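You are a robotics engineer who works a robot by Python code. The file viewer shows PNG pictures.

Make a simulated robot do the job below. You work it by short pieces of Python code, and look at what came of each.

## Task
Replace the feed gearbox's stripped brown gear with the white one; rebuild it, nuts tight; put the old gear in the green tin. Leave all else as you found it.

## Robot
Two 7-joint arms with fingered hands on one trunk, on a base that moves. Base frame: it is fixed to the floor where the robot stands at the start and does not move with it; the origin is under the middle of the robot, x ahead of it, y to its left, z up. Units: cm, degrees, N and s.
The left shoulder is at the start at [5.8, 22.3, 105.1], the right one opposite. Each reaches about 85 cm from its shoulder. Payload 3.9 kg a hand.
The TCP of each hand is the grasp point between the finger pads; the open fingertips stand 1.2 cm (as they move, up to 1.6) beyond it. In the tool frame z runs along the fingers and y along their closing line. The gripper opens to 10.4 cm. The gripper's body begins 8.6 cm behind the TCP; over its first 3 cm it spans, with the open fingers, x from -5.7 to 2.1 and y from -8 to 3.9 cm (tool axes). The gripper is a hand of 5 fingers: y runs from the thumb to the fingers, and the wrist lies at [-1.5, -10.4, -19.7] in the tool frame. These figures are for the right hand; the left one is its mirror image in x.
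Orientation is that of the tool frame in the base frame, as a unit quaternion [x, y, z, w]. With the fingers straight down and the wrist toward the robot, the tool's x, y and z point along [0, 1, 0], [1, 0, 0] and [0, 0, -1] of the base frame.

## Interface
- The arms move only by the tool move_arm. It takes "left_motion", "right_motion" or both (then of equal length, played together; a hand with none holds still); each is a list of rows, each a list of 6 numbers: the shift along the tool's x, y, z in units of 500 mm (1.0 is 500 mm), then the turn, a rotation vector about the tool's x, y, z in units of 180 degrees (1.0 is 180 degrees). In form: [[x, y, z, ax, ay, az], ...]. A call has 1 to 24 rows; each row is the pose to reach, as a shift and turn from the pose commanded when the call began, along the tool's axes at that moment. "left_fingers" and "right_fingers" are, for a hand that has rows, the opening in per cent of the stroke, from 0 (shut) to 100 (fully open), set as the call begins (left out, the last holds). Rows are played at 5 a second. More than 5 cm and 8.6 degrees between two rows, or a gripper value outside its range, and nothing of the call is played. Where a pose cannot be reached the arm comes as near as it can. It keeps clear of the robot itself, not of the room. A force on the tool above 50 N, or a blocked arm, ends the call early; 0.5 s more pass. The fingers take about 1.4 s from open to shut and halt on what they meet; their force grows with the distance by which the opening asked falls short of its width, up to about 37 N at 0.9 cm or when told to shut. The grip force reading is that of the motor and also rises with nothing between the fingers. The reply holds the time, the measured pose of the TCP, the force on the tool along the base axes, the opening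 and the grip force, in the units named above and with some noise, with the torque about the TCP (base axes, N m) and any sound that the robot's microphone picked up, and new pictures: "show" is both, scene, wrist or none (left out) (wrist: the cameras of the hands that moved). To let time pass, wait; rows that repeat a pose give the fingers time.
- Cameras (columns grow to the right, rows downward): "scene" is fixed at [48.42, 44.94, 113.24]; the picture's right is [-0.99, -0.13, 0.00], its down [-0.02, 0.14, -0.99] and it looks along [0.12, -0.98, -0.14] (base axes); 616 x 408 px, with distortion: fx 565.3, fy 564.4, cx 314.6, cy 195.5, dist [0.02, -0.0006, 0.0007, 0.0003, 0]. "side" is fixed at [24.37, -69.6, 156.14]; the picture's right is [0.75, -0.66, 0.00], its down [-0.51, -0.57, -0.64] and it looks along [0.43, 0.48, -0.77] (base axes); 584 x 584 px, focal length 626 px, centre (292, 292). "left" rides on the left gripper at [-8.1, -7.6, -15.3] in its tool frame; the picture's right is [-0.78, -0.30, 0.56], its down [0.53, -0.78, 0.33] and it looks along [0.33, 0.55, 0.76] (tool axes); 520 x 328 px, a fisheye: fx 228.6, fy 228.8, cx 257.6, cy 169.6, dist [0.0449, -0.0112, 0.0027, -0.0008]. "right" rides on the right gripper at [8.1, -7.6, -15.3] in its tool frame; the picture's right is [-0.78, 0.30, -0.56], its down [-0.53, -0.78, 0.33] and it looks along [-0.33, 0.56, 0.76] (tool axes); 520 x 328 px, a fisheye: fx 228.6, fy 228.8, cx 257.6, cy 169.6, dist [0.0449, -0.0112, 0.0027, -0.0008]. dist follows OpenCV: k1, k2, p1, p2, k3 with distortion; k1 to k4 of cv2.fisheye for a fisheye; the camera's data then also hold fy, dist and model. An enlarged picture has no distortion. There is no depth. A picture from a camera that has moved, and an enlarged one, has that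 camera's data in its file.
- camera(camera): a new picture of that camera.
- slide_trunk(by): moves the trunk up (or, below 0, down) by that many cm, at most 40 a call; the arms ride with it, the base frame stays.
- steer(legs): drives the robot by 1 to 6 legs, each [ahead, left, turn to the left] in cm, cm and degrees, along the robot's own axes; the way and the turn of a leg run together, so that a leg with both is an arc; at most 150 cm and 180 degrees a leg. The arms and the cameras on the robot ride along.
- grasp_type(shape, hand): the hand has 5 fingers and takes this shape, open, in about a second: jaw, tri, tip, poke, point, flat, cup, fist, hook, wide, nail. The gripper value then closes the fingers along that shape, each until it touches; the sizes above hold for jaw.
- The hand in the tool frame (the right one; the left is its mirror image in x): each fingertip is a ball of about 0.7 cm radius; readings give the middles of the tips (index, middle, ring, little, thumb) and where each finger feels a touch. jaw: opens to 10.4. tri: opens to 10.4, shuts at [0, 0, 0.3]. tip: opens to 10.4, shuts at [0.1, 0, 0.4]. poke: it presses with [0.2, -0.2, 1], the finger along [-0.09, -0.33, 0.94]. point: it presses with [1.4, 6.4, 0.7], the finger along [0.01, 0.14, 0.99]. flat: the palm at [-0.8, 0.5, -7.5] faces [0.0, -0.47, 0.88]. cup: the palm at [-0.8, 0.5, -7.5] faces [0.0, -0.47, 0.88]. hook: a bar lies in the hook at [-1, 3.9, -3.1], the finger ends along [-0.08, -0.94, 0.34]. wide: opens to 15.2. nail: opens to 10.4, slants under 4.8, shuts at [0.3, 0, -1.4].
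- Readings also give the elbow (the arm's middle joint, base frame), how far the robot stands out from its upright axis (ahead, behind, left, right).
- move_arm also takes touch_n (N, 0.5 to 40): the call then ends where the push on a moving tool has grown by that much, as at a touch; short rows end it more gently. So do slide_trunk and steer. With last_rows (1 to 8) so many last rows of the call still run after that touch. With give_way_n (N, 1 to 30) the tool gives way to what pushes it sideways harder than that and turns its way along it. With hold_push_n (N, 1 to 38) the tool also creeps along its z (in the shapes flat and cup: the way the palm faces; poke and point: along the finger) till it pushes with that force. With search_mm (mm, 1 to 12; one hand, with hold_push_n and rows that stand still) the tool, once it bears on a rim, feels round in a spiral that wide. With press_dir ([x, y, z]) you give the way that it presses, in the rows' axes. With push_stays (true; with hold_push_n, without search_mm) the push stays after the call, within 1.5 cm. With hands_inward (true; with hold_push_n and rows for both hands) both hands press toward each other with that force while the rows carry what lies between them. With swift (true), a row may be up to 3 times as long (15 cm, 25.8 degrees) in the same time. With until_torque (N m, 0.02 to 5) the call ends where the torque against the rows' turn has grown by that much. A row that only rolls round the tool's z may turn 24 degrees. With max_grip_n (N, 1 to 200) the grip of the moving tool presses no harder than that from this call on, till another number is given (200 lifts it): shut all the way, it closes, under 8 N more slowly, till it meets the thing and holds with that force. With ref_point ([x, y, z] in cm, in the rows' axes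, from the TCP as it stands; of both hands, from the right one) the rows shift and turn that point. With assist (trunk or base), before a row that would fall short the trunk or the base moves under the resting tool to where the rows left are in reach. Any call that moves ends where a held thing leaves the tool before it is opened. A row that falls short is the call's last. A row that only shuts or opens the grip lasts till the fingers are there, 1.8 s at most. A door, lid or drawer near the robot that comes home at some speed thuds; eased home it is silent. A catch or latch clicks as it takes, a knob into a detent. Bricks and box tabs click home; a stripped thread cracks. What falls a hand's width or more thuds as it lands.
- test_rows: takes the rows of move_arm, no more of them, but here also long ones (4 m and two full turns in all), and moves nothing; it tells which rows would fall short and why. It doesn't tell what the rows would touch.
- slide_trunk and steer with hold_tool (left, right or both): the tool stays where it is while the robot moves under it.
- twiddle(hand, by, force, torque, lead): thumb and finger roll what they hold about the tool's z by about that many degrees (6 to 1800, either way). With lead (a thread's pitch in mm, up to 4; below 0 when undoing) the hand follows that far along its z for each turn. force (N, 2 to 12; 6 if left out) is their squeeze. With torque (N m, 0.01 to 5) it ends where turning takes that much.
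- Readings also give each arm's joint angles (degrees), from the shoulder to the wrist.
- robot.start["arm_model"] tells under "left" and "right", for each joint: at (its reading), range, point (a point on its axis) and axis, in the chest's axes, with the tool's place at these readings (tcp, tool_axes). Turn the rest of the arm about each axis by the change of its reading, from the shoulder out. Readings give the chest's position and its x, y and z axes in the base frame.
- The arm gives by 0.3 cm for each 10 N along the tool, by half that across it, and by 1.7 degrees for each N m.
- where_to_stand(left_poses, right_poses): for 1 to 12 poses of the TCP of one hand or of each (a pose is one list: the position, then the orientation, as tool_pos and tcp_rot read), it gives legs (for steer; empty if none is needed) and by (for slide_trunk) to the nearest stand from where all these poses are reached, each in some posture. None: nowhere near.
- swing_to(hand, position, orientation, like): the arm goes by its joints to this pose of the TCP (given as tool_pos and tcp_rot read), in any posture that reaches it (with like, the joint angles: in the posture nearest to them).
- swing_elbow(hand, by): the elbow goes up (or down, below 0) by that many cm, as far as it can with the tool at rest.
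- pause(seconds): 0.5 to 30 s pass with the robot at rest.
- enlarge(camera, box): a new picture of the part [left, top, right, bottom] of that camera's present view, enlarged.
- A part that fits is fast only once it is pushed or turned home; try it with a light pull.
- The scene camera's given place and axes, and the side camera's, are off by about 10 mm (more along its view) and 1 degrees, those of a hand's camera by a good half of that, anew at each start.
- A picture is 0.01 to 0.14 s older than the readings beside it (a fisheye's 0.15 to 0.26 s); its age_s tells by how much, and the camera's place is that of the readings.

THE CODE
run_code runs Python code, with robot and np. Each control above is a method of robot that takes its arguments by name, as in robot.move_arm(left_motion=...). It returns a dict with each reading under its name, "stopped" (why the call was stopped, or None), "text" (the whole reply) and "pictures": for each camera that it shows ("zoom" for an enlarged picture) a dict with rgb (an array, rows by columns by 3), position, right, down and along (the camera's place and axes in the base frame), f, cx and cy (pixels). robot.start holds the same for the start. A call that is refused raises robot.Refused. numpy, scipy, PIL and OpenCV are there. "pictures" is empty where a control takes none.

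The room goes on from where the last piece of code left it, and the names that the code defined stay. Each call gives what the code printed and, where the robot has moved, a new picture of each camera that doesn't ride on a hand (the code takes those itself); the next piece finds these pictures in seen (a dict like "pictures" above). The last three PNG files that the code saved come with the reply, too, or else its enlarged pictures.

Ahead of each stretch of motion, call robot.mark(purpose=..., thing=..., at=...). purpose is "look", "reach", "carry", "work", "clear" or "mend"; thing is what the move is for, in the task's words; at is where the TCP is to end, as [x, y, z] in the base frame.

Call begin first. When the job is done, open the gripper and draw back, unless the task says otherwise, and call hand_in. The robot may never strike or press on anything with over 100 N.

Request:
begin()

```text
The code runs in /workdir/runs/start0.
t: 0.0
left_tool_pos: [43.48, -3.36, 104.37]
left_tcp_rot: [0.707, 0.707, 0.001, -0.001]
left_force: [-0.8, -0.3, 0.0]
left_ft_torque: [-0.01, -0.05, -0.04]
left_gripper_width: 10.38
left_grasp_force: 0.0
left_shape: jaw
left_fingertips: [[-0.56, 5.85, 0.32], [1.1, 5.89, 0.39], [2.77, 5.98, 0.02], [4.27, 5.74, -1.92], [0.0, -5.93, 0.2]]
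left_joint angles: [115.1, 11.1, -69.3, 106.4, -106.8, 110.7, -91.6]
left_elbow: [37.02, 26.94, 114.27]
right_tool_pos: [32.73, -40.06, 109.09]
right_tcp_rot: [0.707, 0.707, 0.0, -0.001]
right_force: [0.1, 1.0, -0.8]
right_ft_torque: [-0.01, -0.03, 0.02]
right_gripper_width: 10.36
right_grasp_force: 0.0
right_shape: jaw
right_fingertips: [[0.62, 5.79, 0.25], [-1.04, 5.86, 0.33], [-2.8, 5.92, 0.0], [-4.27, 5.7, -1.9], [-0.02, -5.87, 0.28]]
right_joint angles: [53.1, 125.2, -12.0, 120.9, 119.4, -69.9, 19.7]
right_elbow: [-5.62, -49.1, 119.72]
trunk travel left (down, up): [-17.5, 21.6]
robot x, y, heading: [-0.07, -0.1, 0.2]
stands out: [51.1, 42.4, 32.9, 57.2]
chest position: [1.79, -0.25, 105.7]
chest axes: [[0.9859, 0.0003, -0.1671], [0.0, 1.0, 0.0019], [0.1671, -0.0018, 0.9859]]
at 0 s; pictures: scene, side
```

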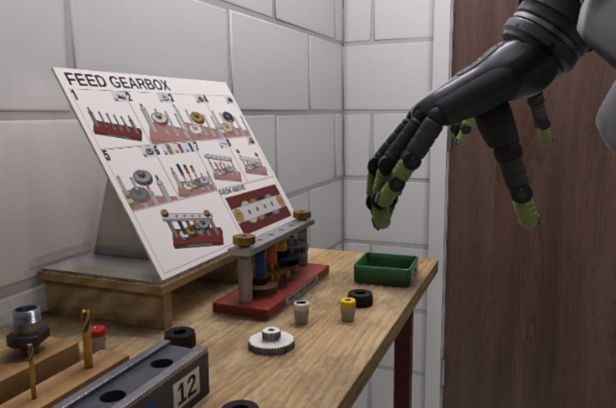

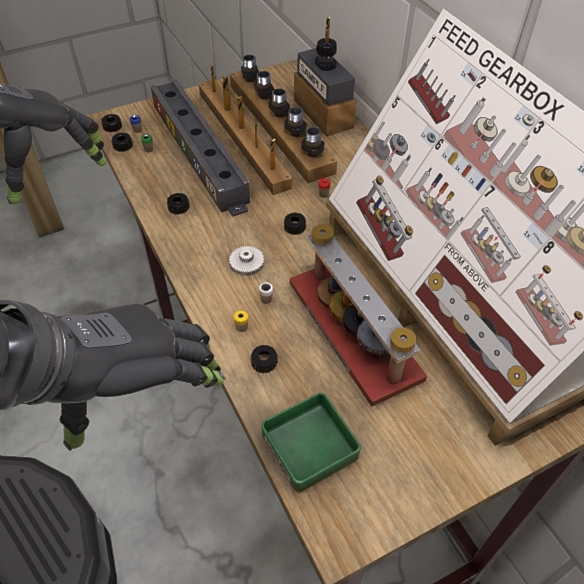

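```python
print(robot.start.keys())
import pprint
pprint.pprint(robot.start['arm_model'])
for k,v in robot.start['pictures'].items(): print(k,{a:b for a,b in v.items() if a!='rgb'})
from PIL import Image
def zoom(cam,box,name):
    r=robot.enlarge(camera=cam,box=box)
    p=r['pictures']['zoom']
    Image.fromarray(p['rgb']).save(name+'.png')
    print(name,p['rgb'].shape,{a:b for a,b in p.items() if a!='rgb'})
    return p
z1=zoom('side',[340,0,584,244],'z1')
z2=zoom('side',[340,160,584,420],'z2')
z3=zoom('side',[270,210,450,410],'z3')
```

```text
dict_keys(['stopped', 'text', 't', 'left_tool_pos', 'left_tcp_rot', 'left_force', 'left_ft_torque', 'left_gripper_width', 'left_grasp_force', 'left_shape', 'left_fingertips', 'left_joint angles', 'left_elbow', 'right_tool_pos', 'right_tcp_rot', 'right_force', 'right_ft_torque', 'right_gripper_width', 'right_grasp_force', 'right_shape', 'right_fingertips', 'right_joint angles', 'right_elbow', 'trunk travel left (down, up)', 'robot x, y, heading', 'stands out', 'chest position', 'chest axes', 'pictures', 'arm_model'])
{'left': {'at': [115.07, 11.15, -69.34, 106.4, -106.84, 110.65, -91.64],
          'axis': [[-0.0003, -1.0, 0.0018],
                   [-0.4242, 0.0018, 0.9056],
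                   [-0.8885, -0.1938, -0.4158],
                   [0.4586, -0.3478, -0.8177],
                   [0.2376, 0.9347, -0.2643],
                   [0.6868, 0.0308, 0.7262],
                   [-0.7266, 0.0017, 0.6871]],
          'point': [[3.94, 15.55, 0.03],
                    [3.94, 22.5, 0.01],
                    [12.67, 24.4, 4.1],
                    [33.08, 27.01, 14.43],
                    [32.49, 17.82, 18.01],
                    [27.61, -1.4, 23.45],
                    [31.6, -1.41, 19.67]],
          'range': [[-66.0, 170.0],
                    [-23.0, 147.0],
                    [-147.0, 147.0],
                    [2.0, 144.0],
                    [-164.0, 164.0],
                    [-115.0, 115.0],
                    [-172.0, 172.0]],
          'slides': [False, False, False, False, False, False, False],
          'tcp': [41.19, -2.94, 5.75],
          'tool_axes': [[-0.0003, 1.0, -0.0027],
                        [0.986, 0.0007, 0.1668],
                        [0.1668, -0.0026, -0.986]]},
 'right': {'at': [53.11, 125.18, -12.04, 120.93, 119.39, -69.85, 19.71],
           'axis': [[-0.0003, -1.0, 0.0018],
                    [-0.5999, -0.0013, -0.8001],
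                    [-0.4612, -0.8166, 0.3471],
                    [-0.5142, 0.5648, 0.6454],
                    [0.8573, 0.3174, 0.4053],
                    [0.2314, -0.9409, 0.2473],
                    [0.727, -0.0016, -0.6866]],
           'point': [[3.93, -15.16, 0.08],
                     [3.93, -22.11, 0.09],
                     [-0.6, -30.14, 3.51],
                     [-9.74, -49.1, 12.83],
                     [-1.49, -47.55, 18.04],
                     [16.14, -41.02, 26.38],
                     [20.14, -41.03, 22.6]],
           'range': [[-66.0, 170.0],
                     [-23.0, 147.0],
                     [-147.0, 147.0],
                     [2.0, 144.0],
                     [-164.0, 164.0],
                     [-115.0, 115.0],
                     [-172.0, 172.0]],
           'slides': [False, False, False, False, False, False, False],
           'tcp': [29.74, -39.57, 8.68],
           'tool_axes': [[0.0002, 1.0, -0.0022],
                         [0.9859, 0.0002, 0.1674],
                         [0.1674, -0.0022, -0.9859]]}}
scene {'position': array([ 48.42,  44.94, 113.24]), 'right': array([-0.992 , -0.1263,  0.    ]), 'down': array([-0.0181,  0.1424, -0.9896]), 'along': array([ 0.125 , -0.9817, -0.1435]), 'f': 565.3, 'cx': 314.6, 'cy': 195.5, 'fy': 564.4, 'dist': array([ 0.02  , -0.0006,  0.0007,  0.0003,  0.    ]), 'model': 'radial', 'age_s': 0.046}
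right {'position': array([ 25.11, -31.98, 124.29]), 'right': array([ 0.2965, -0.7759,  0.5568]), 'down': array([-0.7774, -0.5347, -0.3312]), 'along': array([ 0.5548, -0.3347, -0.7617]), 'f': 228.6, 'cx': 257.6, 'cy': 169.6, 'fy': 228.8, 'dist': array([ 0.0449, -0.0112,  0.0027, -0.0008]), 'model': 'fisheye', 'age_s': 0.183}
left {'position': array([ 35.86, -11.55, 119.61]), 'right': array([-0.2958, -0.7759, -0.5572]), 'down': array([-0.7775,  0.5344, -0.3315]), 'along': array([ 0.5549,  0.3351, -0.7614]), 'f': 228.6, 'cx': 257.6, 'cy': 169.6, 'fy': 228.8, 'dist': array([ 0.0449, -0.0112,  0.0027, -0.0008]), 'model': 'fisheye', 'age_s': 0.254}
side {'position': array([ 24.37, -69.6 , 156.14]), 'right': array([ 0.7471, -0.6647,  0.    ]), 'down': array([-0.5109, -0.5742, -0.6398]), 'along': array([ 0.4253,  0.478 , -0.7686]), 'f': 625.6, 'cx': 292.0, 'cy': 292.0, 'age_s': 0.027}
z1 (584, 584, 3) {'position': array([ 24.37, -69.6 , 156.14]), 'right': array([ 0.7471, -0.6647,  0.    ]), 'down': array([-0.5109, -0.5742, -0.6398]), 'along': array([ 0.4253,  0.478 , -0.7686]), 'f': 1497.3, 'cx': -114.9, 'cy': 698.9, 'age_s': 0.027}
z2 (584, 584, 3) {'position': array([ 24.37, -69.6 , 156.14]), 'right': array([ 0.7471, -0.6647,  0.    ]), 'down': array([-0.5109, -0.5742, -0.6398]), 'along': array([ 0.4253,  0.478 , -0.7686]), 'f': 1405.1, 'cx': -71.9, 'cy': 296.5, 'age_s': 0.027}
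z3 (584, 584, 3) {'position': array([ 24.37, -69.6 , 156.14]), 'right': array([ 0.7471, -0.6647,  0.    ]), 'down': array([-0.5109, -0.5742, -0.6398]), 'along': array([ 0.4253,  0.478 , -0.7686]), 'f': 1826.7, 'cx': 93.4, 'cy': 239.4, 'age_s': 0.027}
at 0 s; pictures: z1.png, z2.png, z3.png
```

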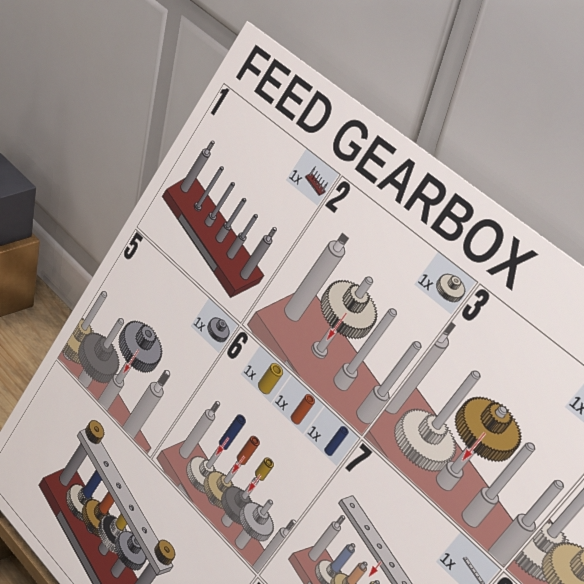

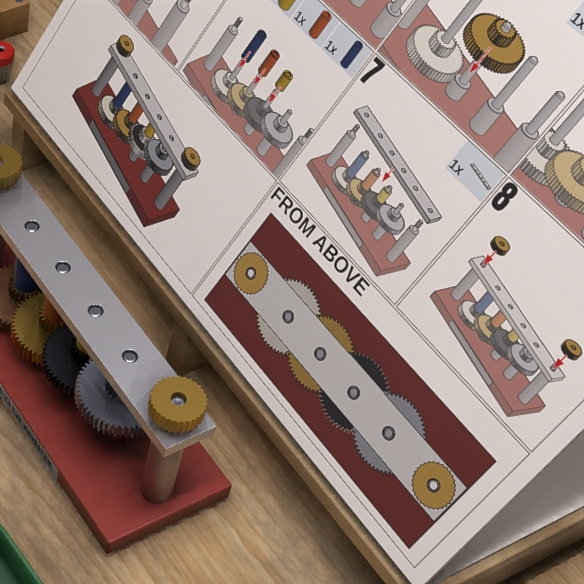

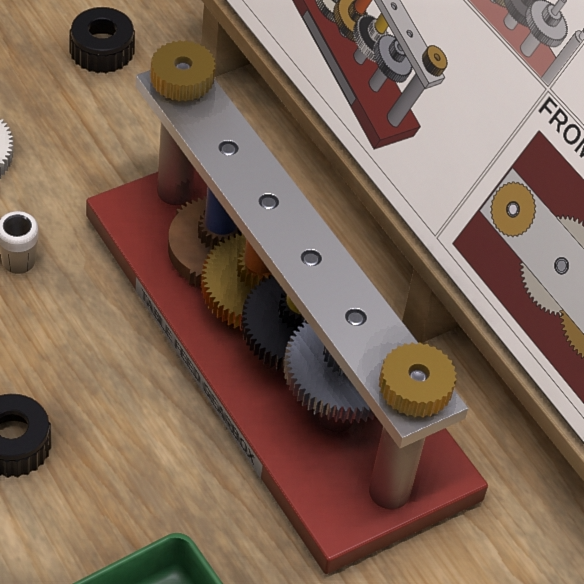

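```python
s1=zoom('scene',[50,60,260,200],'s1')
s2=zoom('scene',[110,130,320,280],'s2')
s3=zoom('scene',[205,195,345,325],'s3')
```

```text
s1 (411, 616, 3) {'position': array([ 48.42,  44.94, 113.24]), 'right': array([-0.992 , -0.1263,  0.    ]), 'down': array([-0.0181,  0.1424, -0.9896]), 'along': array([ 0.125 , -0.9817, -0.1435]), 'f': 1657.1, 'cx': 774.2, 'cy': 397.3, 'age_s': 0.046}
s2 (411, 616, 3) {'position': array([ 48.42,  44.94, 113.24]), 'right': array([-0.992 , -0.1263,  0.    ]), 'down': array([-0.0181,  0.1424, -0.9896]), 'along': array([ 0.125 , -0.9817, -0.1435]), 'f': 1545.5, 'cx': 579.5, 'cy': 179.3, 'age_s': 0.046}
s3 (411, 616, 3) {'position': array([ 48.42,  44.94, 113.24]), 'right': array([-0.992 , -0.1263,  0.    ]), 'down': array([-0.0181,  0.1424, -0.9896]), 'along': array([ 0.125 , -0.9817, -0.1435]), 'f': 1786.1, 'cx': 432.8, 'cy': 1.5, 'age_s': 0.046}
at 0 s; pictures: s1.png, s2.png, s3.png
```

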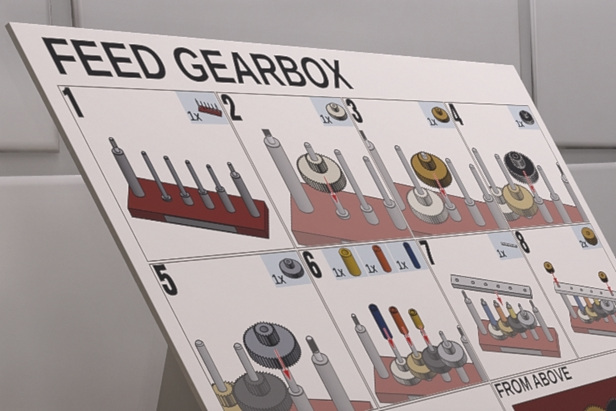

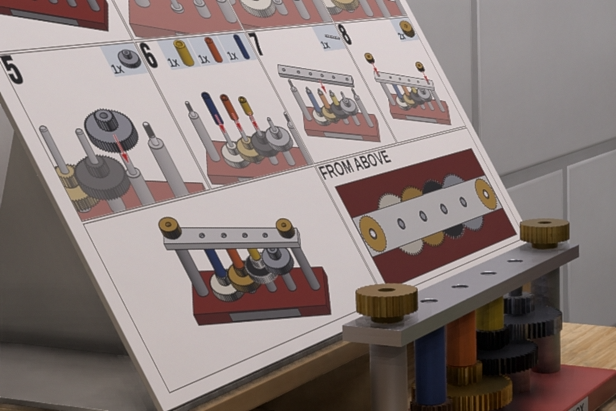

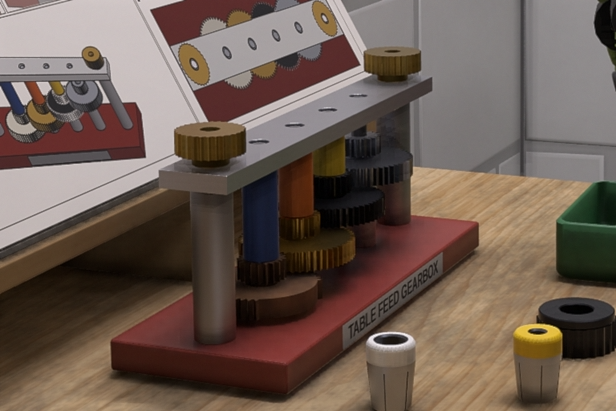

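```python
a=zoom('side',[355,115,475,245],'a1')
b=zoom('side',[460,90,584,290],'a2')
c=zoom('side',[205,225,305,335],'a3')
```

```text
a1 (584, 584, 3) {'position': array([ 24.37, -69.6 , 156.14]), 'right': array([ 0.7471, -0.6647,  0.    ]), 'down': array([-0.5109, -0.5742, -0.6398]), 'along': array([ 0.4253,  0.478 , -0.7686]), 'f': 2810.3, 'cx': -260.6, 'cy': 795.1, 'age_s': 0.027}
a2 (584, 584, 3) {'position': array([ 24.37, -69.6 , 156.14]), 'right': array([ 0.7471, -0.6647,  0.    ]), 'down': array([-0.5109, -0.5742, -0.6398]), 'along': array([ 0.4253,  0.478 , -0.7686]), 'f': 1826.7, 'cx': -268.6, 'cy': 589.8, 'age_s': 0.027}
a3 (584, 584, 3) {'position': array([ 24.37, -69.6 , 156.14]), 'right': array([ 0.7471, -0.6647,  0.    ]), 'down': array([-0.5109, -0.5742, -0.6398]), 'along': array([ 0.4253,  0.478 , -0.7686]), 'f': 3321.2, 'cx': 488.4, 'cy': 355.7, 'age_s': 0.027}
at 0 s; pictures: a1.png, a2.png, a3.png
```

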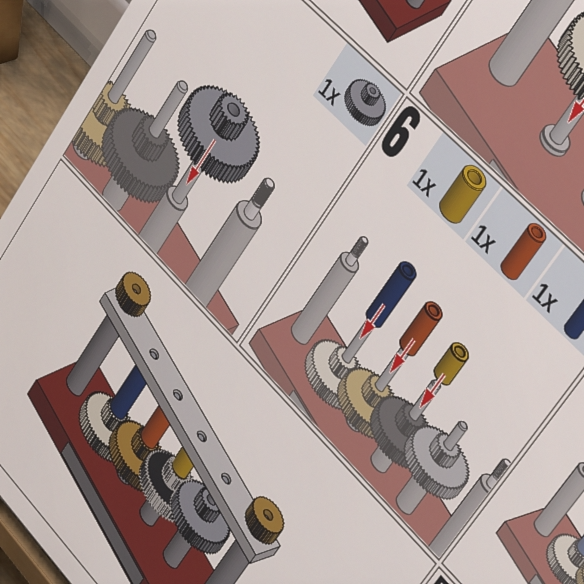

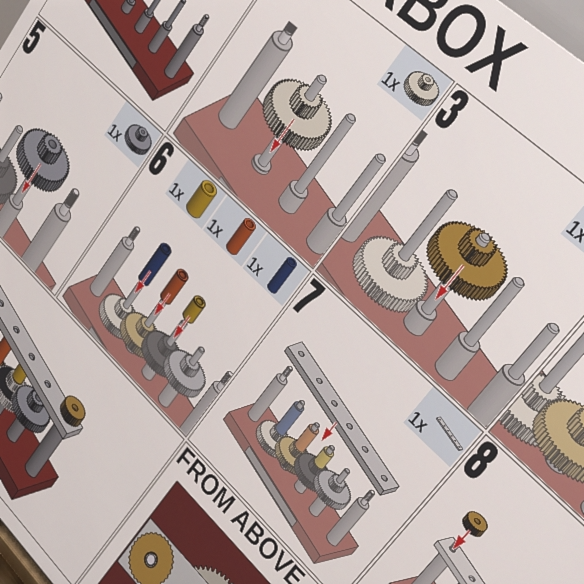

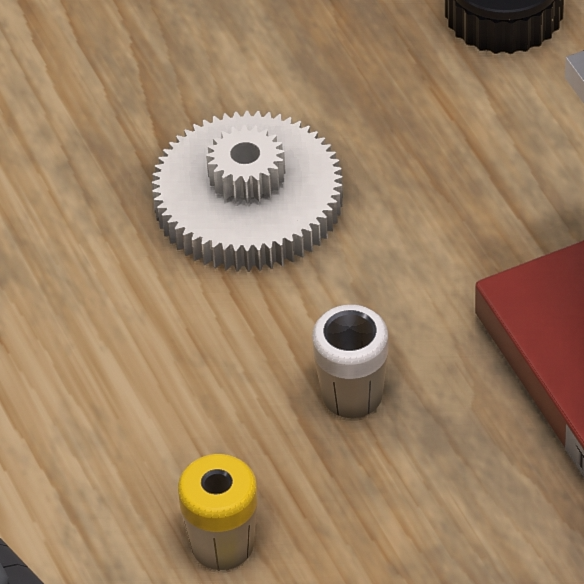

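```python
import pickle
def cam(c,name=None):
    r=robot.camera(camera=c)
    p=r['pictures'][c]
    if name: Image.fromarray(p['rgb']).resize((p['rgb'].shape[1]*2,p['rgb'].shape[0]*2),Image.LANCZOS).save(name+'.png')
    return p
L0=cam('left','L0'); R0=cam('right','R0')
print({a:b for a,b in L0.items() if a!='rgb'})
print({a:b for a,b in R0.items() if a!='rgb'})
```

```text
{'position': array([ 35.86, -11.55, 119.61]), 'right': array([-0.2958, -0.7759, -0.5572]), 'down': array([-0.7775,  0.5344, -0.3315]), 'along': array([ 0.5549,  0.3351, -0.7614]), 'f': 228.6, 'cx': 257.6, 'cy': 169.6, 'fy': 228.8, 'dist': array([ 0.0449, -0.0112,  0.0027, -0.0008]), 'model': 'fisheye', 'age_s': 0.254}
{'position': array([ 25.11, -31.98, 124.29]), 'right': array([ 0.2965, -0.7759,  0.5568]), 'down': array([-0.7774, -0.5347, -0.3312]), 'along': array([ 0.5548, -0.3347, -0.7617]), 'f': 228.6, 'cx': 257.6, 'cy': 169.6, 'fy': 228.8, 'dist': array([ 0.0449, -0.0112,  0.0027, -0.0008]), 'model': 'fisheye', 'age_s': 0.183}
at 0 s; pictures: L0.png, R0.png
```

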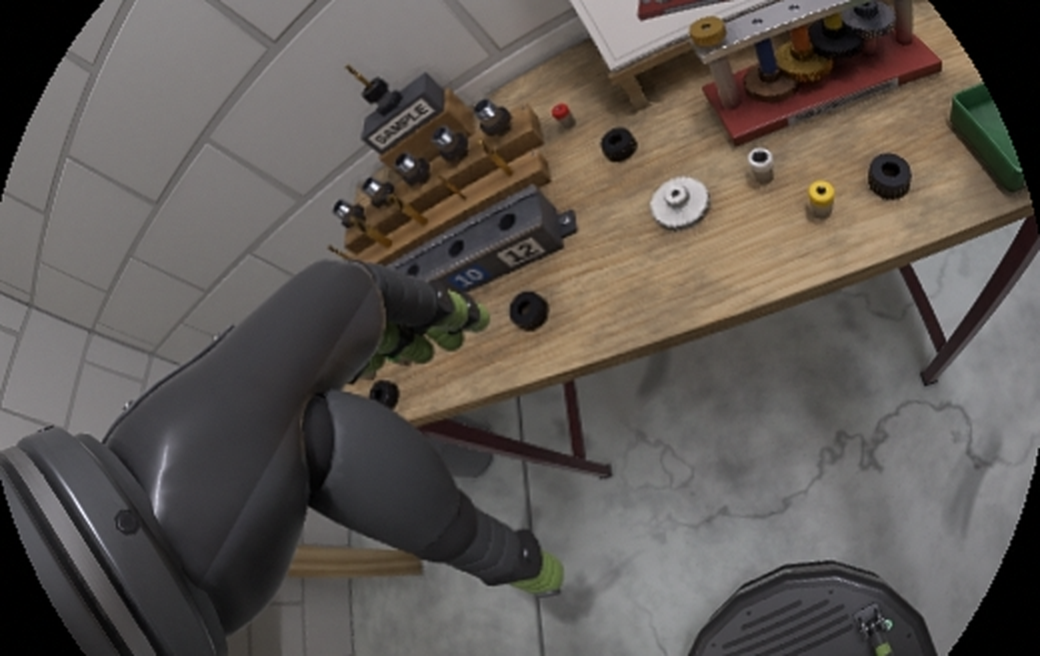

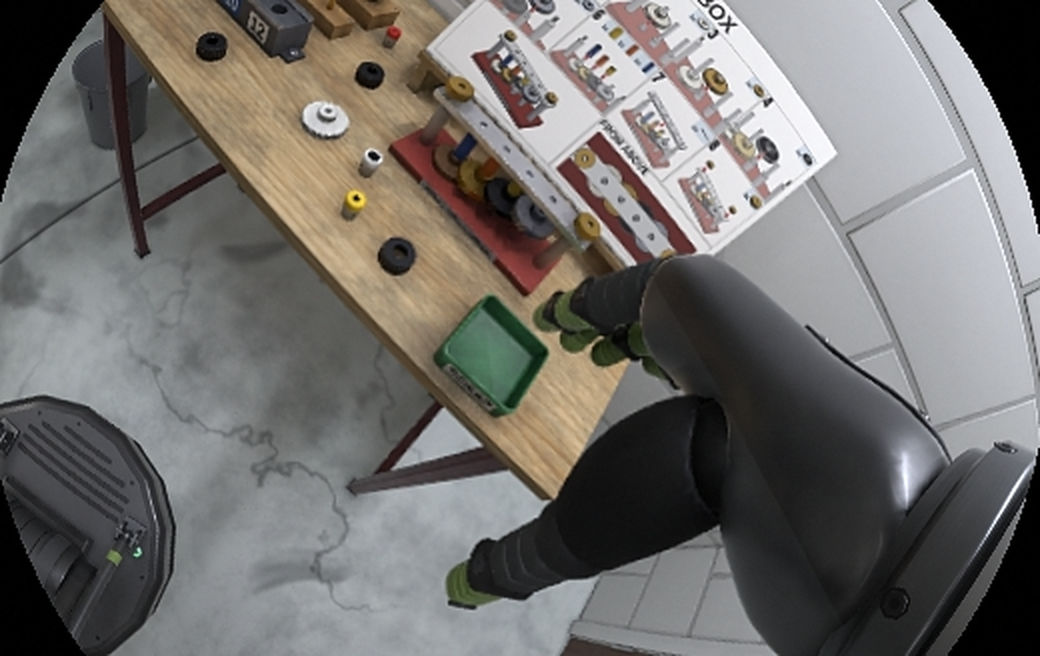

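```python
Lz=zoom('left',[335,0,480,95],'Lz')
Rz=zoom('right',[180,30,320,155],'Rz')
Lz2=zoom('left',[290,50,460,125],'Lz2')
```

```text
Lz (520, 520, 3) {'position': array([ 35.86, -11.55, 119.61]), 'right': array([-0.2958, -0.7759, -0.5572]), 'down': array([-0.7775,  0.5344, -0.3315]), 'along': array([ 0.5549,  0.3351, -0.7614]), 'f': 289.5, 'cx': -101.1, 'cy': 620.7, 'age_s': 0.254}
Rz (520, 520, 3) {'position': array([ 25.11, -31.98, 124.29]), 'right': array([ 0.2965, -0.7759,  0.5568]), 'down': array([-0.7774, -0.5347, -0.3312]), 'along': array([ 0.5548, -0.3347, -0.7617]), 'f': 730.1, 'cx': 289.8, 'cy': 544.0, 'age_s': 0.183}
Lz2 (520, 520, 3) {'position': array([ 35.86, -11.55, 119.61]), 'right': array([-0.2958, -0.7759, -0.5572]), 'down': array([-0.7775,  0.5344, -0.3315]), 'along': array([ 0.5549,  0.3351, -0.7614]), 'f': 441.9, 'cx': -64.0, 'cy': 475.9, 'age_s': 0.254}
at 0 s; pictures: Lz.png, Rz.png, Lz2.png
```

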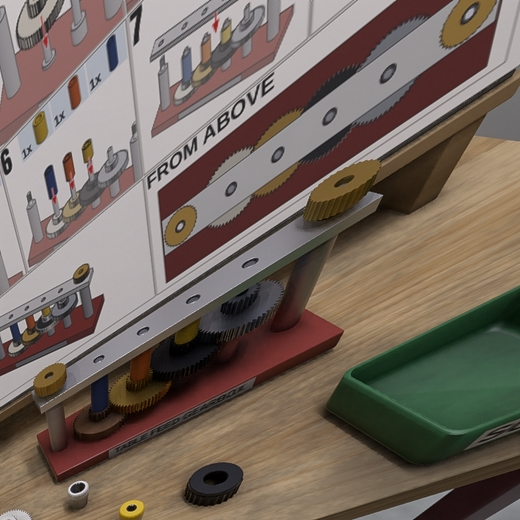

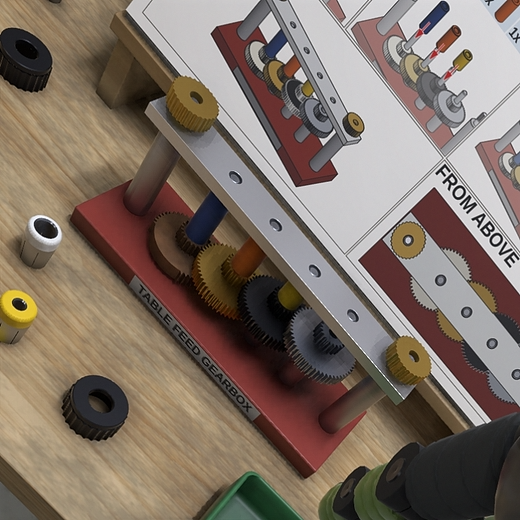

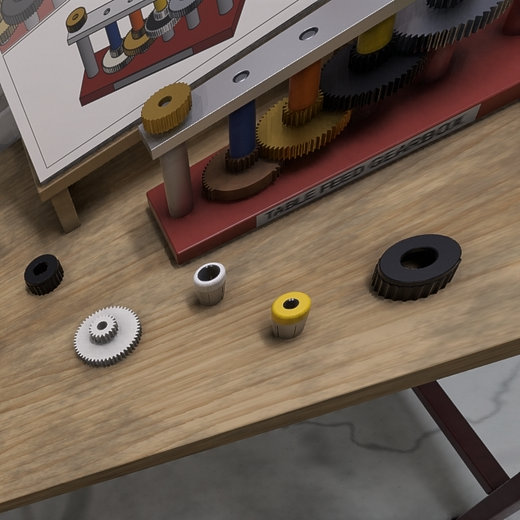

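```python
import cv2
from scipy.spatial.transform import Rotation as Rot
from scipy.optimize import least_squares
def camR(p): 
    M=np.array([p['right'],p['down'],p['along']],float).T
    u,s,vt=np.linalg.svd(M); return u@vt
def norm_pt(p,u,v):
    if 'dist' in p and p.get('model')=='fisheye':
        K=np.array([[p['f'],0,p['cx']],[0,p['fy'],p['cy']],[0,0,1]])
        q=cv2.fisheye.undistortPoints(np.array([[[u,v]]],float),K,np.array(p['dist']))[0,0]
    elif 'dist' in p:
        K=np.array([[p['f'],0,p['cx']],[0,p['fy'],p['cy']],[0,0,1]])
        q=cv2.undistortPoints(np.array([[[u,v]]],float),K,np.array(p['dist']))[0,0]
    else: q=np.array([(u-p['cx'])/p['f'],(v-p['cy'])/p['f']])
    d=np.array([q[0],q[1],1.]); return d/np.linalg.norm(d)
def ray(p,u,v): return np.array(p['position'],float), camR(p)@norm_pt(p,u,v)
def tri(rays):
    A=np.zeros((3,3));b=np.zeros(3)
    for o,d in rays:
        M=np.eye(3)-np.outer(d,d);A+=M;b+=M@o
    x=np.linalg.solve(A,b)
    return x,[np.linalg.norm(np.cross(x-o,d)) for o,d in rays]
a3=c
obs=[]
def add(camn,p,d):
    for k,(u,v) in d.items(): obs.append((camn,p,k,u,v))
add('side',z3,dict(nA=(183,63),nB=(418,373),h1=(228,148),h2=(268.5,201.5),h3=(311,257.5),h4=(355.5,317),bFL=(87,202),bFR=(329,561),bBR=(487,484),pFL=(136,75),pFR=(403,437),pBR=(467,408),cw=(18,226)))
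add('side',a3,dict(wg=(245,152.5),cy=(217,481)))
add('scene',s3,dict(nA=(209,128.5),nB=(392,51.5),h1=(259,141),h2=(294,125),h3=(328,109.5),h4=(358,95.5),bFL=(288,365),bFR=(479,222),pFL=(227,176),pFR=(432,77),cw=(391,339),cy=(538,331),k1=(577,309)))
add('right',Rz,dict(nA=(196,98),nB=(414,359),h1=(236,177.5),h2=(276,224.5),h3=(315,271),h4=(353,316),bFL=(75,207),bFR=(313,473),cw=(45,227),cy=(19,303),k1=(100,400)))
add('left',Lz,dict(nA=(49,375),nB=(344,181),h1=(99,359),h2=(143,331.5),h3=(193,299.5),h4=(250,262.5),cw=(78,489),cy=(132,509),k1=(215,477),bFR=(345,331)))
add('left',Lz2,dict(nA=(166,101),h1=(241,76),h2=(310,34),cw=(210,272),cy=(291,304),k1=(419,258),wg=(102,325)))
names=sorted(set(o[2] for o in obs))
for n in names:
    rs=[ray(o[1],o[3],o[4]) for o in obs if o[2]==n]
    if len(rs)>1:
        x,e=tri(rs); print(n,x.round(2),np.round(e,2))
```

```text
bFL [ 63.6  -25.23  87.84] [0.14 0.31 0.38]
bFR [ 57.8  -47.12  87.73] [0.14 0.26 0.59 0.71]
cw [ 59.4  -24.56  88.91] [0.16 0.44 0.68 0.51 0.35]
cy [ 53.53 -26.12  88.91] [0.19 0.5  0.66 0.46 0.43]
h1 [ 66.31 -31.74  95.35] [0.15 0.34 0.79 0.46 0.46]
h2 [ 65.38 -35.25  95.31] [0.12 0.33 0.8  0.49 0.45]
h3 [ 64.38 -38.88  95.45] [0.14 0.2  0.66 0.69]
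h4 [ 63.46 -42.39  95.46] [0.17 0.18 0.66 0.68]
k1 [ 52.12 -32.51  87.85] [0.43 0.7  0.42 0.45]
nA [ 67.46 -27.46  96.85] [0.17 0.3  0.72 0.42 0.4 ]
nB [ 62.3  -46.71  96.95] [0.22 0.19 0.7  0.71]
pFL [ 66.05 -25.72  95.45] [0.03 0.03]
pFR [ 60.25 -47.7   95.63] [0.01 0.01]
wg [ 62.22 -16.74  87.6 ] [0.09 0.09]
at 0 s; pictures: none, as the robot has not moved
```

```python
camsn=['side','scene','right','left']
sig={'side':(0.7,0.7),'scene':(0.7,0.7),'right':(0.35,0.4),'left':(0.35,0.4)}
names=[n for n in sorted(set(o[2] for o in obs)) if len(set(o[0] for o in obs if o[2]==n))>1]
X0=np.array([tri([ray(o[1],o[3],o[4]) for o in obs if o[2]==n])[0] for n in names])
def res(x):
    cp=x[:24].reshape(4,6); P=x[24:].reshape(-1,3); r=[]
    for cn,p,k,u,v in obs:
        if k not in names: continue
        i=camsn.index(cn); o,d=ray(p,u,v)
        o=o+cp[i,:3]; d=Rot.from_rotvec(np.radians(cp[i,3:])).apply(d)
        w=P[names.index(k)]-o
        r+=list(np.cross(w,d)/0.04)
    for i,cn in enumerate(camsn):
        r+=list(cp[i,:3]/sig[cn][0])+list(cp[i,3:]/sig[cn][1])
    zs=[P[names.index(k),2] for k in ['h1','h2','h3','h4','pFL','pFR']]
    r+=list((np.array(zs)-np.mean(zs))/0.02)
    r.append((P[names.index('nA'),2]-P[names.index('nB'),2])/0.03)
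    r.append((P[names.index('bFL'),2]-P[names.index('bFR'),2])/0.03)
    r.append((P[names.index('cw'),2]-P[names.index('cy'),2])/0.03)
    return np.array(r)
s=least_squares(res,np.r_[np.zeros(24),X0.ravel()])
cp=s.x[:24].reshape(4,6); P=s.x[24:].reshape(-1,3)
print(cp.round(2), s.cost)
for n,p in zip(names,P): print(n,p.round(2))
CP={n:cp[i] for i,n in enumerate(camsn)}
def rayc(cn,p,u,v):
    o,d=ray(p,u,v); return o+CP[cn][:3], Rot.from_rotvec(np.radians(CP[cn][3:])).apply(d)
def onz(r,z):
    o,d=r; return o+d*(z-o[2])/d[2]
```

```text
[[-0.36 -0.25  0.87  0.03  0.19  0.04]
 [ 0.59 -0.75  0.02  0.26 -0.28 -0.42]
 [ 0.11  0.39 -0.36 -0.11  0.3   0.56]
 [-0.17 -0.14  0.14 -0.56  0.1  -0.04]] 30.42639318751803
bFL [ 63.38 -24.76  87.79]
bFR [ 57.6  -46.94  87.8 ]
cw [ 59.08 -24.56  89.11]
cy [ 53.24 -26.12  89.12]
h1 [ 65.96 -31.64  95.52]
h2 [ 65.04 -35.14  95.51]
h3 [ 64.12 -38.63  95.51]
h4 [ 63.22 -42.14  95.51]
k1 [ 51.92 -32.57  88.  ]
nA [ 67.1  -27.37  97.01]
nB [ 62.08 -46.45  97.  ]
pFL [ 65.94 -25.41  95.51]
pFR [ 60.17 -47.57  95.5 ]
wg [ 61.46 -17.07  88.5 ]
at 0 s; pictures: none, as the robot has not moved
```

```python
s4=zoom('scene',[208,228,298,318],'s4')
s5=zoom('scene',[255,205,335,285],'s5')
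s6=zoom('scene',[240,290,343,359],'s6')
```

```text
s4 (411, 616, 3) {'position': array([ 48.42,  44.94, 113.24]), 'right': array([-0.992 , -0.1263,  0.    ]), 'down': array([-0.0181,  0.1424, -0.9896]), 'along': array([ 0.125 , -0.9817, -0.1435]), 'f': 2578.8, 'cx': 588.5, 'cy': -148.4, 'age_s': 0.046}
s5 (411, 616, 3) {'position': array([ 48.42,  44.94, 113.24]), 'right': array([-0.992 , -0.1263,  0.    ]), 'down': array([-0.0181,  0.1424, -0.9896]), 'along': array([ 0.125 , -0.9817, -0.1435]), 'f': 2899.1, 'cx': 408.4, 'cy': -48.9, 'age_s': 0.046}
s6 (411, 616, 3) {'position': array([ 48.42,  44.94, 113.24]), 'right': array([-0.992 , -0.1263,  0.    ]), 'down': array([-0.0181,  0.1424, -0.9896]), 'along': array([ 0.125 , -0.9817, -0.1435]), 'f': 3370.6, 'cx': 445.7, 'cy': -563.8, 'age_s': 0.046}
at 0 s; pictures: s4.png, s5.png, s6.png
```

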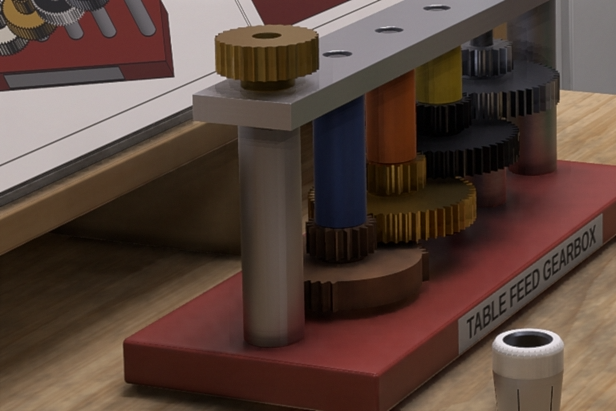

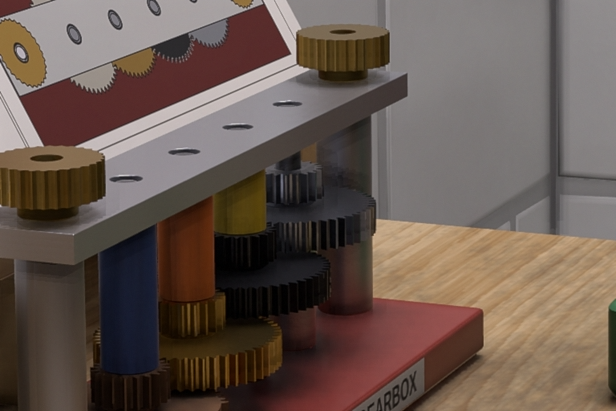

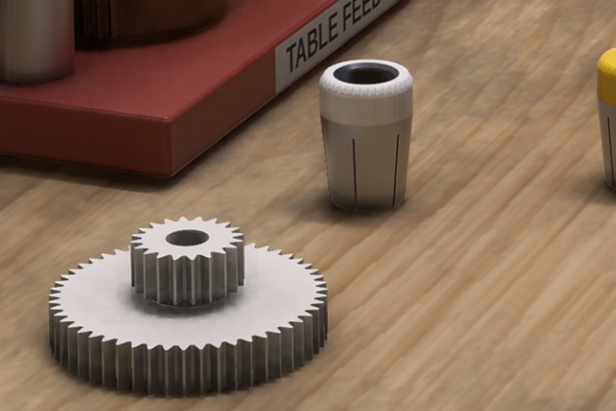

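```python
PT={n:p for n,p in zip(names,P)}
def hz(cn,p,u,v,xy,r=0):
    # height at which the ray passes the horizontal distance of (axis - r)
    o,d=rayc(cn,p,u,v); D=np.linalg.norm(np.array(xy[:2])-o[:2])-r
    return o[2]+d[2]*D/np.linalg.norm(d[:2])
def wid(cn,p,u1,u2,v,xyz):
    o,d1=rayc(cn,p,u1,v);o,d2=rayc(cn,p,u2,v)
    return np.linalg.norm(np.cross(d1,d2))*np.linalg.norm(np.array(xyz)-o)
nA=PT['nA'];h1=PT['h1'];h2=PT['h2'];h3=PT['h3'];h4=PT['h4'];nB=PT['nB'];wg=PT['wg']
print('nut d',wid('scene',s4,215,319,50,nA),'hub',wid('scene',s4,241,293,85,nA),'hole',wid('scene',s4,252,282,35,nA))
print('nut top',hz('scene',s4,267,35.5,nA),'top front',hz('scene',s4,267,45,nA,1.5),'bot front',hz('scene',s4,267,80,nA,1.5),'hub bot',hz('scene',s4,267,91,nA,.75))
print('post d',wid('scene',s4,241,302,230,[*nA[:2],91]),'post bottom',hz('scene',s4,272,347,nA,.9))
print('plate',hz('scene',s4,292,104,PT['pFL']),hz('scene',s4,292,130,PT['pFL']))
print('base',hz('scene',s6,168,122,PT['bFL']),hz('scene',s6,169,179,PT['bFL']))
print('blue d',wid('scene',s4,314,365,170,[*h1[:2],92]),'bottom',hz('scene',s4,340,229,h1,.8))
print('brown pinion d',wid('scene',s4,306,377,240,[*h1[:2],90]),'bottom',hz('scene',s4,340,263,h1,1.1), 'big top',hz('scene',s4,325,284,h1,2.5),'bot',hz('scene',s4,325,312,h1,2.5))
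print('orange bottom',hz('scene',s4,392,164,h2,.8),'pin bot',hz('scene',s4,395,194,h2,1.1),'big top',hz('scene',s4,400,213,h2,2.5),'bot',hz('scene',s4,400,243,h2,2.5))
print('yellow bottom',hz('scene',s5,240,235,h3,.8),'pin bot',hz('scene',s5,243,270,h3,1.1),'big top',hz('scene',s5,245,288,h3,2.5),'bot',hz('scene',s5,245,318,h3,2.5))
print('grey top',hz('scene',s5,290,176,h4,1.1),'pin bot',hz('scene',s5,293,206,h4,1.1),'big top',hz('scene',s5,295,223,h4,2.5),'bot',hz('scene',s5,295,253,h4,2.5))
x,e=tri([rayc('scene',s6,187,237.5),rayc('side',a3,245,152.5),rayc('left',Lz2,102,325)]);print('wg',x,e)
wg=x
print('white big d',wid('scene',s6,49,328,300,wg-[0,0,1]),'pin',wid('scene',s6,130,245,238,wg),'hole',wid('scene',s6,165,209,238,wg))
print('white pin top front',hz('scene',s6,187,259,wg,1.1),'pin bot',hz('scene',s6,187,307,wg,1.1),'big top',hz('scene',s6,187,350,wg,2.75),'bot',hz('scene',s6,187,396,wg,2.75))
print('holes d',wid('scene',s5,110,143,179,h1))
for cn,p,u1,u2,v,c0 in [('side',z3,217,239,148,h1)]: print(wid(cn,p,u1,u2,v,c0))
```

```text
nut d 2.9918133719306508 hub 1.4947038348742172 hole 0.8636869532376039
nut top 97.00442759979177 top front 97.05889905485203 bot front 96.03996461600005 hub bot 95.53695673673187
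post d 1.7778765643777688 post bottom 87.91446415817586
plate 95.48368907415203 94.7282557701622
base 87.78544302019415 86.49213423030268
blue d 1.5667204505146153 bottom 90.19511139369843
brown pinion d 2.188300193193672 bottom 89.21015976702715 big top 89.01343036983704 bot 88.13969322304007
orange bottom 91.31527812990673 pin bot 90.41201137297628 big top 90.19495591796993 bot 89.22364039331597
yellow bottom 92.42418084488273 pin bot 91.44151472771394 big top 91.2725673199952 bot 90.37810920065829
grey top 93.4886533911444 pin bot 92.55135093975247 big top 92.36294297078524 bot 91.43765904212745
wg [ 61.53143624 -17.03199551  88.37015733] [np.float64(0.05252840592884721), np.float64(0.0507662324343703), np.float64(0.07714396492473573)]
white big d 5.385886627716349 pin 2.219817549978077 hole 0.8494996928025017
white pin top front 88.32381337373262 pin bot 87.3631378811022 big top 87.21820570069525 bot 86.31492395173524
holes d 0.8960494571101193
1.0010039820542038
at 0 s; pictures: none, as the robot has not moved
```

```python
def projc(cn,p,X):
    X=np.atleast_2d(np.array(X,float))
    c6=CP[cn] if cn else np.zeros(6)
    o=np.array(p['position'])+c6[:3]; R=Rot.from_rotvec(np.radians(c6[3:])).as_matrix()@camR(p)
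    Y=(X-o)@R
    if 'dist' in p:
        K=np.array([[p['f'],0,p['cx']],[0,p['fy'],p['cy']],[0,0,1]])
        if p['model']=='fisheye': return cv2.fisheye.projectPoints(Y[None],np.zeros(3),np.zeros(3),K,np.array(p['dist']))[0][0]
        return cv2.projectPoints(Y,np.zeros(3),np.zeros(3),K,np.array(p['dist']))[0][:,0]
    return np.c_[Y[:,0]/Y[:,2]*p['f']+p['cx'],Y[:,1]/Y[:,2]*p['f']+p['cy']]
ZT=86.4
def ortho(cn,p,z,x0=35,x1=90,y0=-75,y1=5,s=12):
    ys=np.arange(y1,y0,-1/s); xs=np.arange(x1,x0,-1/s)
    Y,X=np.meshgrid(ys,xs)
    uv=projc(cn,p,np.c_[X.ravel(),Y.ravel(),np.full(X.size,z)]).reshape(*X.shape,2).astype(np.float32)
    im=cv2.remap(p['rgb'],uv[...,0],uv[...,1],cv2.INTER_CUBIC)
    for x in range(int(np.ceil(x0/5)*5),int(x1),5):
        r=int((x1-x)*s); cv2.line(im,(0,r),(im.shape[1],r),(0,255,255),1); cv2.putText(im,str(x),(2,r-2),0,.4,(255,255,255),1)
    for y in range(int(np.ceil(y0/5)*5),int(y1),5):
        r=int((y1-y)*s); cv2.line(im,(r,0),(r,im.shape[0]),(0,255,255),1); cv2.putText(im,str(y),(r+2,12),0,.4,(255,255,255),1)
    return im
S0=robot.start['pictures']['side']
Image.fromarray(ortho('side',S0,ZT)).save('o1.png')
Image.fromarray(ortho('left',L0,ZT)).save('o2.png')
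SC0=robot.start['pictures']['scene']
# board corners
print('board BL',tri([rayc('side',S0,329,201),rayc('scene',SC0,163,280),rayc('left',L0,611/2,70/2)]))
print('board TL',tri([rayc('side',S0,444,9),rayc('scene',SC0,52,68)]))
print('board BR',tri([rayc('side',S0,509,419),rayc('right',R0,712/2,256/2)]))
for nm,a,b in [('tinBL',(323,394),(490,295)),('tinBR',(360,447),(549,351)),('tinFR',(297,486),(504,415)),('tinFL',(262,427),(435,358))]:
    print(nm,tri([rayc('side',S0,*a),rayc('right',R0,b[0]/2,b[1]/2)]))
```

```text
board BL (array([ 75.4902134 , -20.15920058,  92.86795066]), [np.float64(0.1700704797700501), np.float64(0.04890354240717486), np.float64(0.12292894271780927)])
board TL (array([ 90.29923837, -24.08656606, 118.80219023]), [np.float64(0.017520207744502452), np.float64(0.0175202077444638)])
board BR (array([ 62.15265574, -59.92389184, 102.02623622]), [np.float64(2.93613483949868), np.float64(2.9361348394986884)])
tinBL (array([ 53.30656762, -42.40141177,  88.89952008]), [np.float64(0.0027810923647266254), np.float64(0.002781092364727586)])
tinBR (array([ 51.48061406, -50.58525005,  89.39088938]), [np.float64(0.030501214465112326), np.float64(0.030501214465128164)])
tinFR (array([ 43.14328557, -48.86157781,  88.21370384]), [np.float64(0.020438422532720626), np.float64(0.02043842253270186)])
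tinFL (array([ 44.79599517, -40.47603334,  87.78617165]), [np.float64(0.2689763047221246), np.float64(0.2689763047221358)])
at 0 s; pictures: o1.png, o2.png
```

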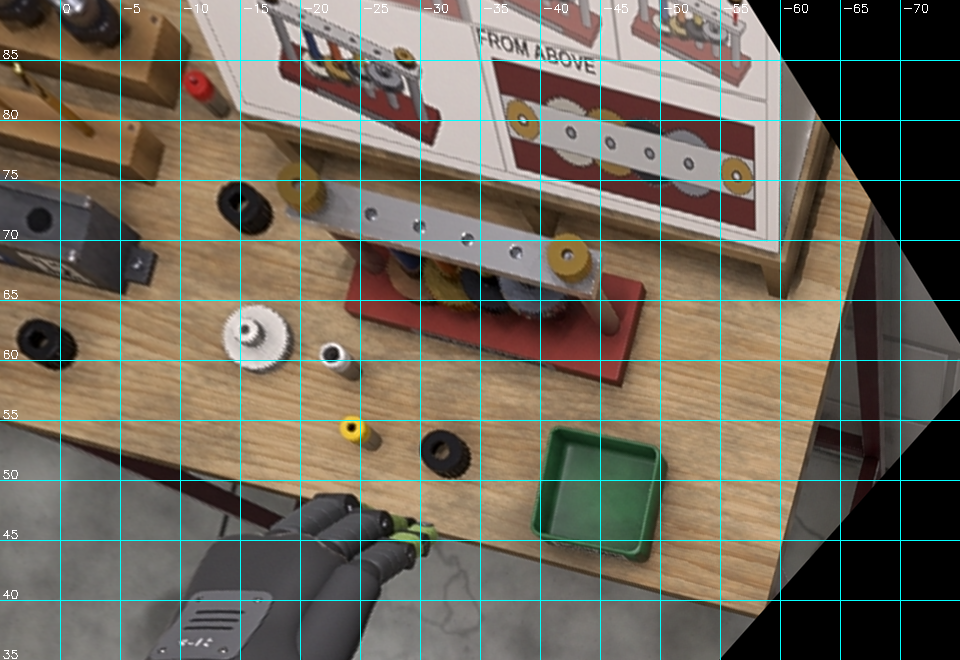

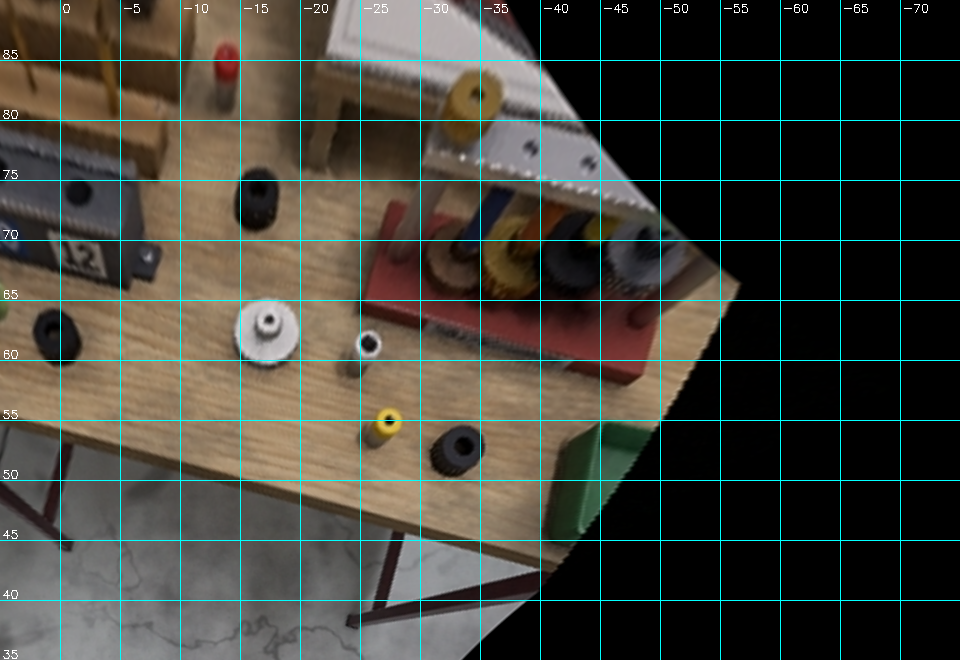

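```python
C=(PT['nA']+PT['nB'])/2; C[2]=0
lb=(PT['nA']-PT['nB']); lb[2]=0; lb/=np.linalg.norm(lb); la=np.array([lb[1],-lb[0],0]); UZ=np.array([0,0,1.])
def B(a,b,z): return C+a*la+b*lb+z*UZ
def toB(p): p=np.array(p)-C; return np.array([p@la,p@lb,p[2]])
def RB(yaw=0):
    return Rot.from_rotvec([0,0,np.radians(yaw)])*Rot.from_matrix(np.array([lb,la,-UZ]).T)
print(C,la,lb)
for n in PT: print(n,toB(PT[n]).round(2))
def rd(n=4,h='right'):
    rs=[robot.camera(camera='scene') for _ in range(n)]
    p=np.mean([r[h+'_tool_pos'] for r in rs],0); q=Rot.from_quat([r[h+'_tcp_rot'] for r in rs]).mean()
    return p,q,rs
r=robot.camera(camera='scene'); print(r.keys()); print(r['text'])
def relrow(p0,q0,p,q):
    return list(q0.inv().apply(np.array(p)-p0)/50)+list((q0.inv()*q).as_rotvec()/np.pi)
p0=np.array(robot.start['right_tool_pos']); q0=Rot.from_quat(robot.start['right_tcp_rot'])
tests=[B(0,-9.87,101),B(0,-9.87,96.8),B(0,9.87,96.8),B(0,5.4,90),B(-2,-24,88),B(-14,-22,88),B(-8,18.4,100),B(-8,18.4,88.4),B(-16,15,87.7),B(-16,28,87.7)]
t=robot.test_rows(right_motion=[relrow(p0,q0,p,RB()) for p in tests]); print(t['text'])
```

```text
[ 64.58796477 -36.9131423    0.        ] [ 0.96714754 -0.25421574  0.        ] [0.25421574 0.96714754 0.        ]
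bFL [-4.25 11.45 87.79]
bFR [ -4.21 -11.48  87.8 ]
cw [-8.47 10.55 89.11]
cy [-13.72   7.55  89.12]
h1 [-1.000e-02  5.450e+00  9.552e+01]
h2 [-2.000e-02  1.830e+00  9.551e+01]
h3 [-1.000e-02 -1.780e+00  9.551e+01]
h4 [ 1.000e-02 -5.410e+00  9.551e+01]
k1 [-13.36   0.98  88.  ]
nA [ 0.    9.86 97.01]
nB [ 0.   -9.86 97.  ]
pFL [-1.62 11.47 95.51]
pFR [ -1.57 -11.43  95.5 ]
wg [-8.07 18.39 88.5 ]
dict_keys(['stopped', 'text', 'taken', 'pictures'])
taken
right hand would fall short: row 10 (row 10: the arm would meet the other arm; short by 3.7 cm and 0.0 degrees; the last pose is in reach with the trunk moved by 5.0 cm; with assist the robot looks for a place from which the rows are in reach)
right fingertips at the last pose, as now bent (base frame): [[62.0, -6.5, 87.5], [61.6, -8.1, 87.4], [61.2, -9.8, 87.8], [60.6, -11.2, 89.7], [50.5, -4.1, 87.6]]
at 0 s; pictures: scene, side
```

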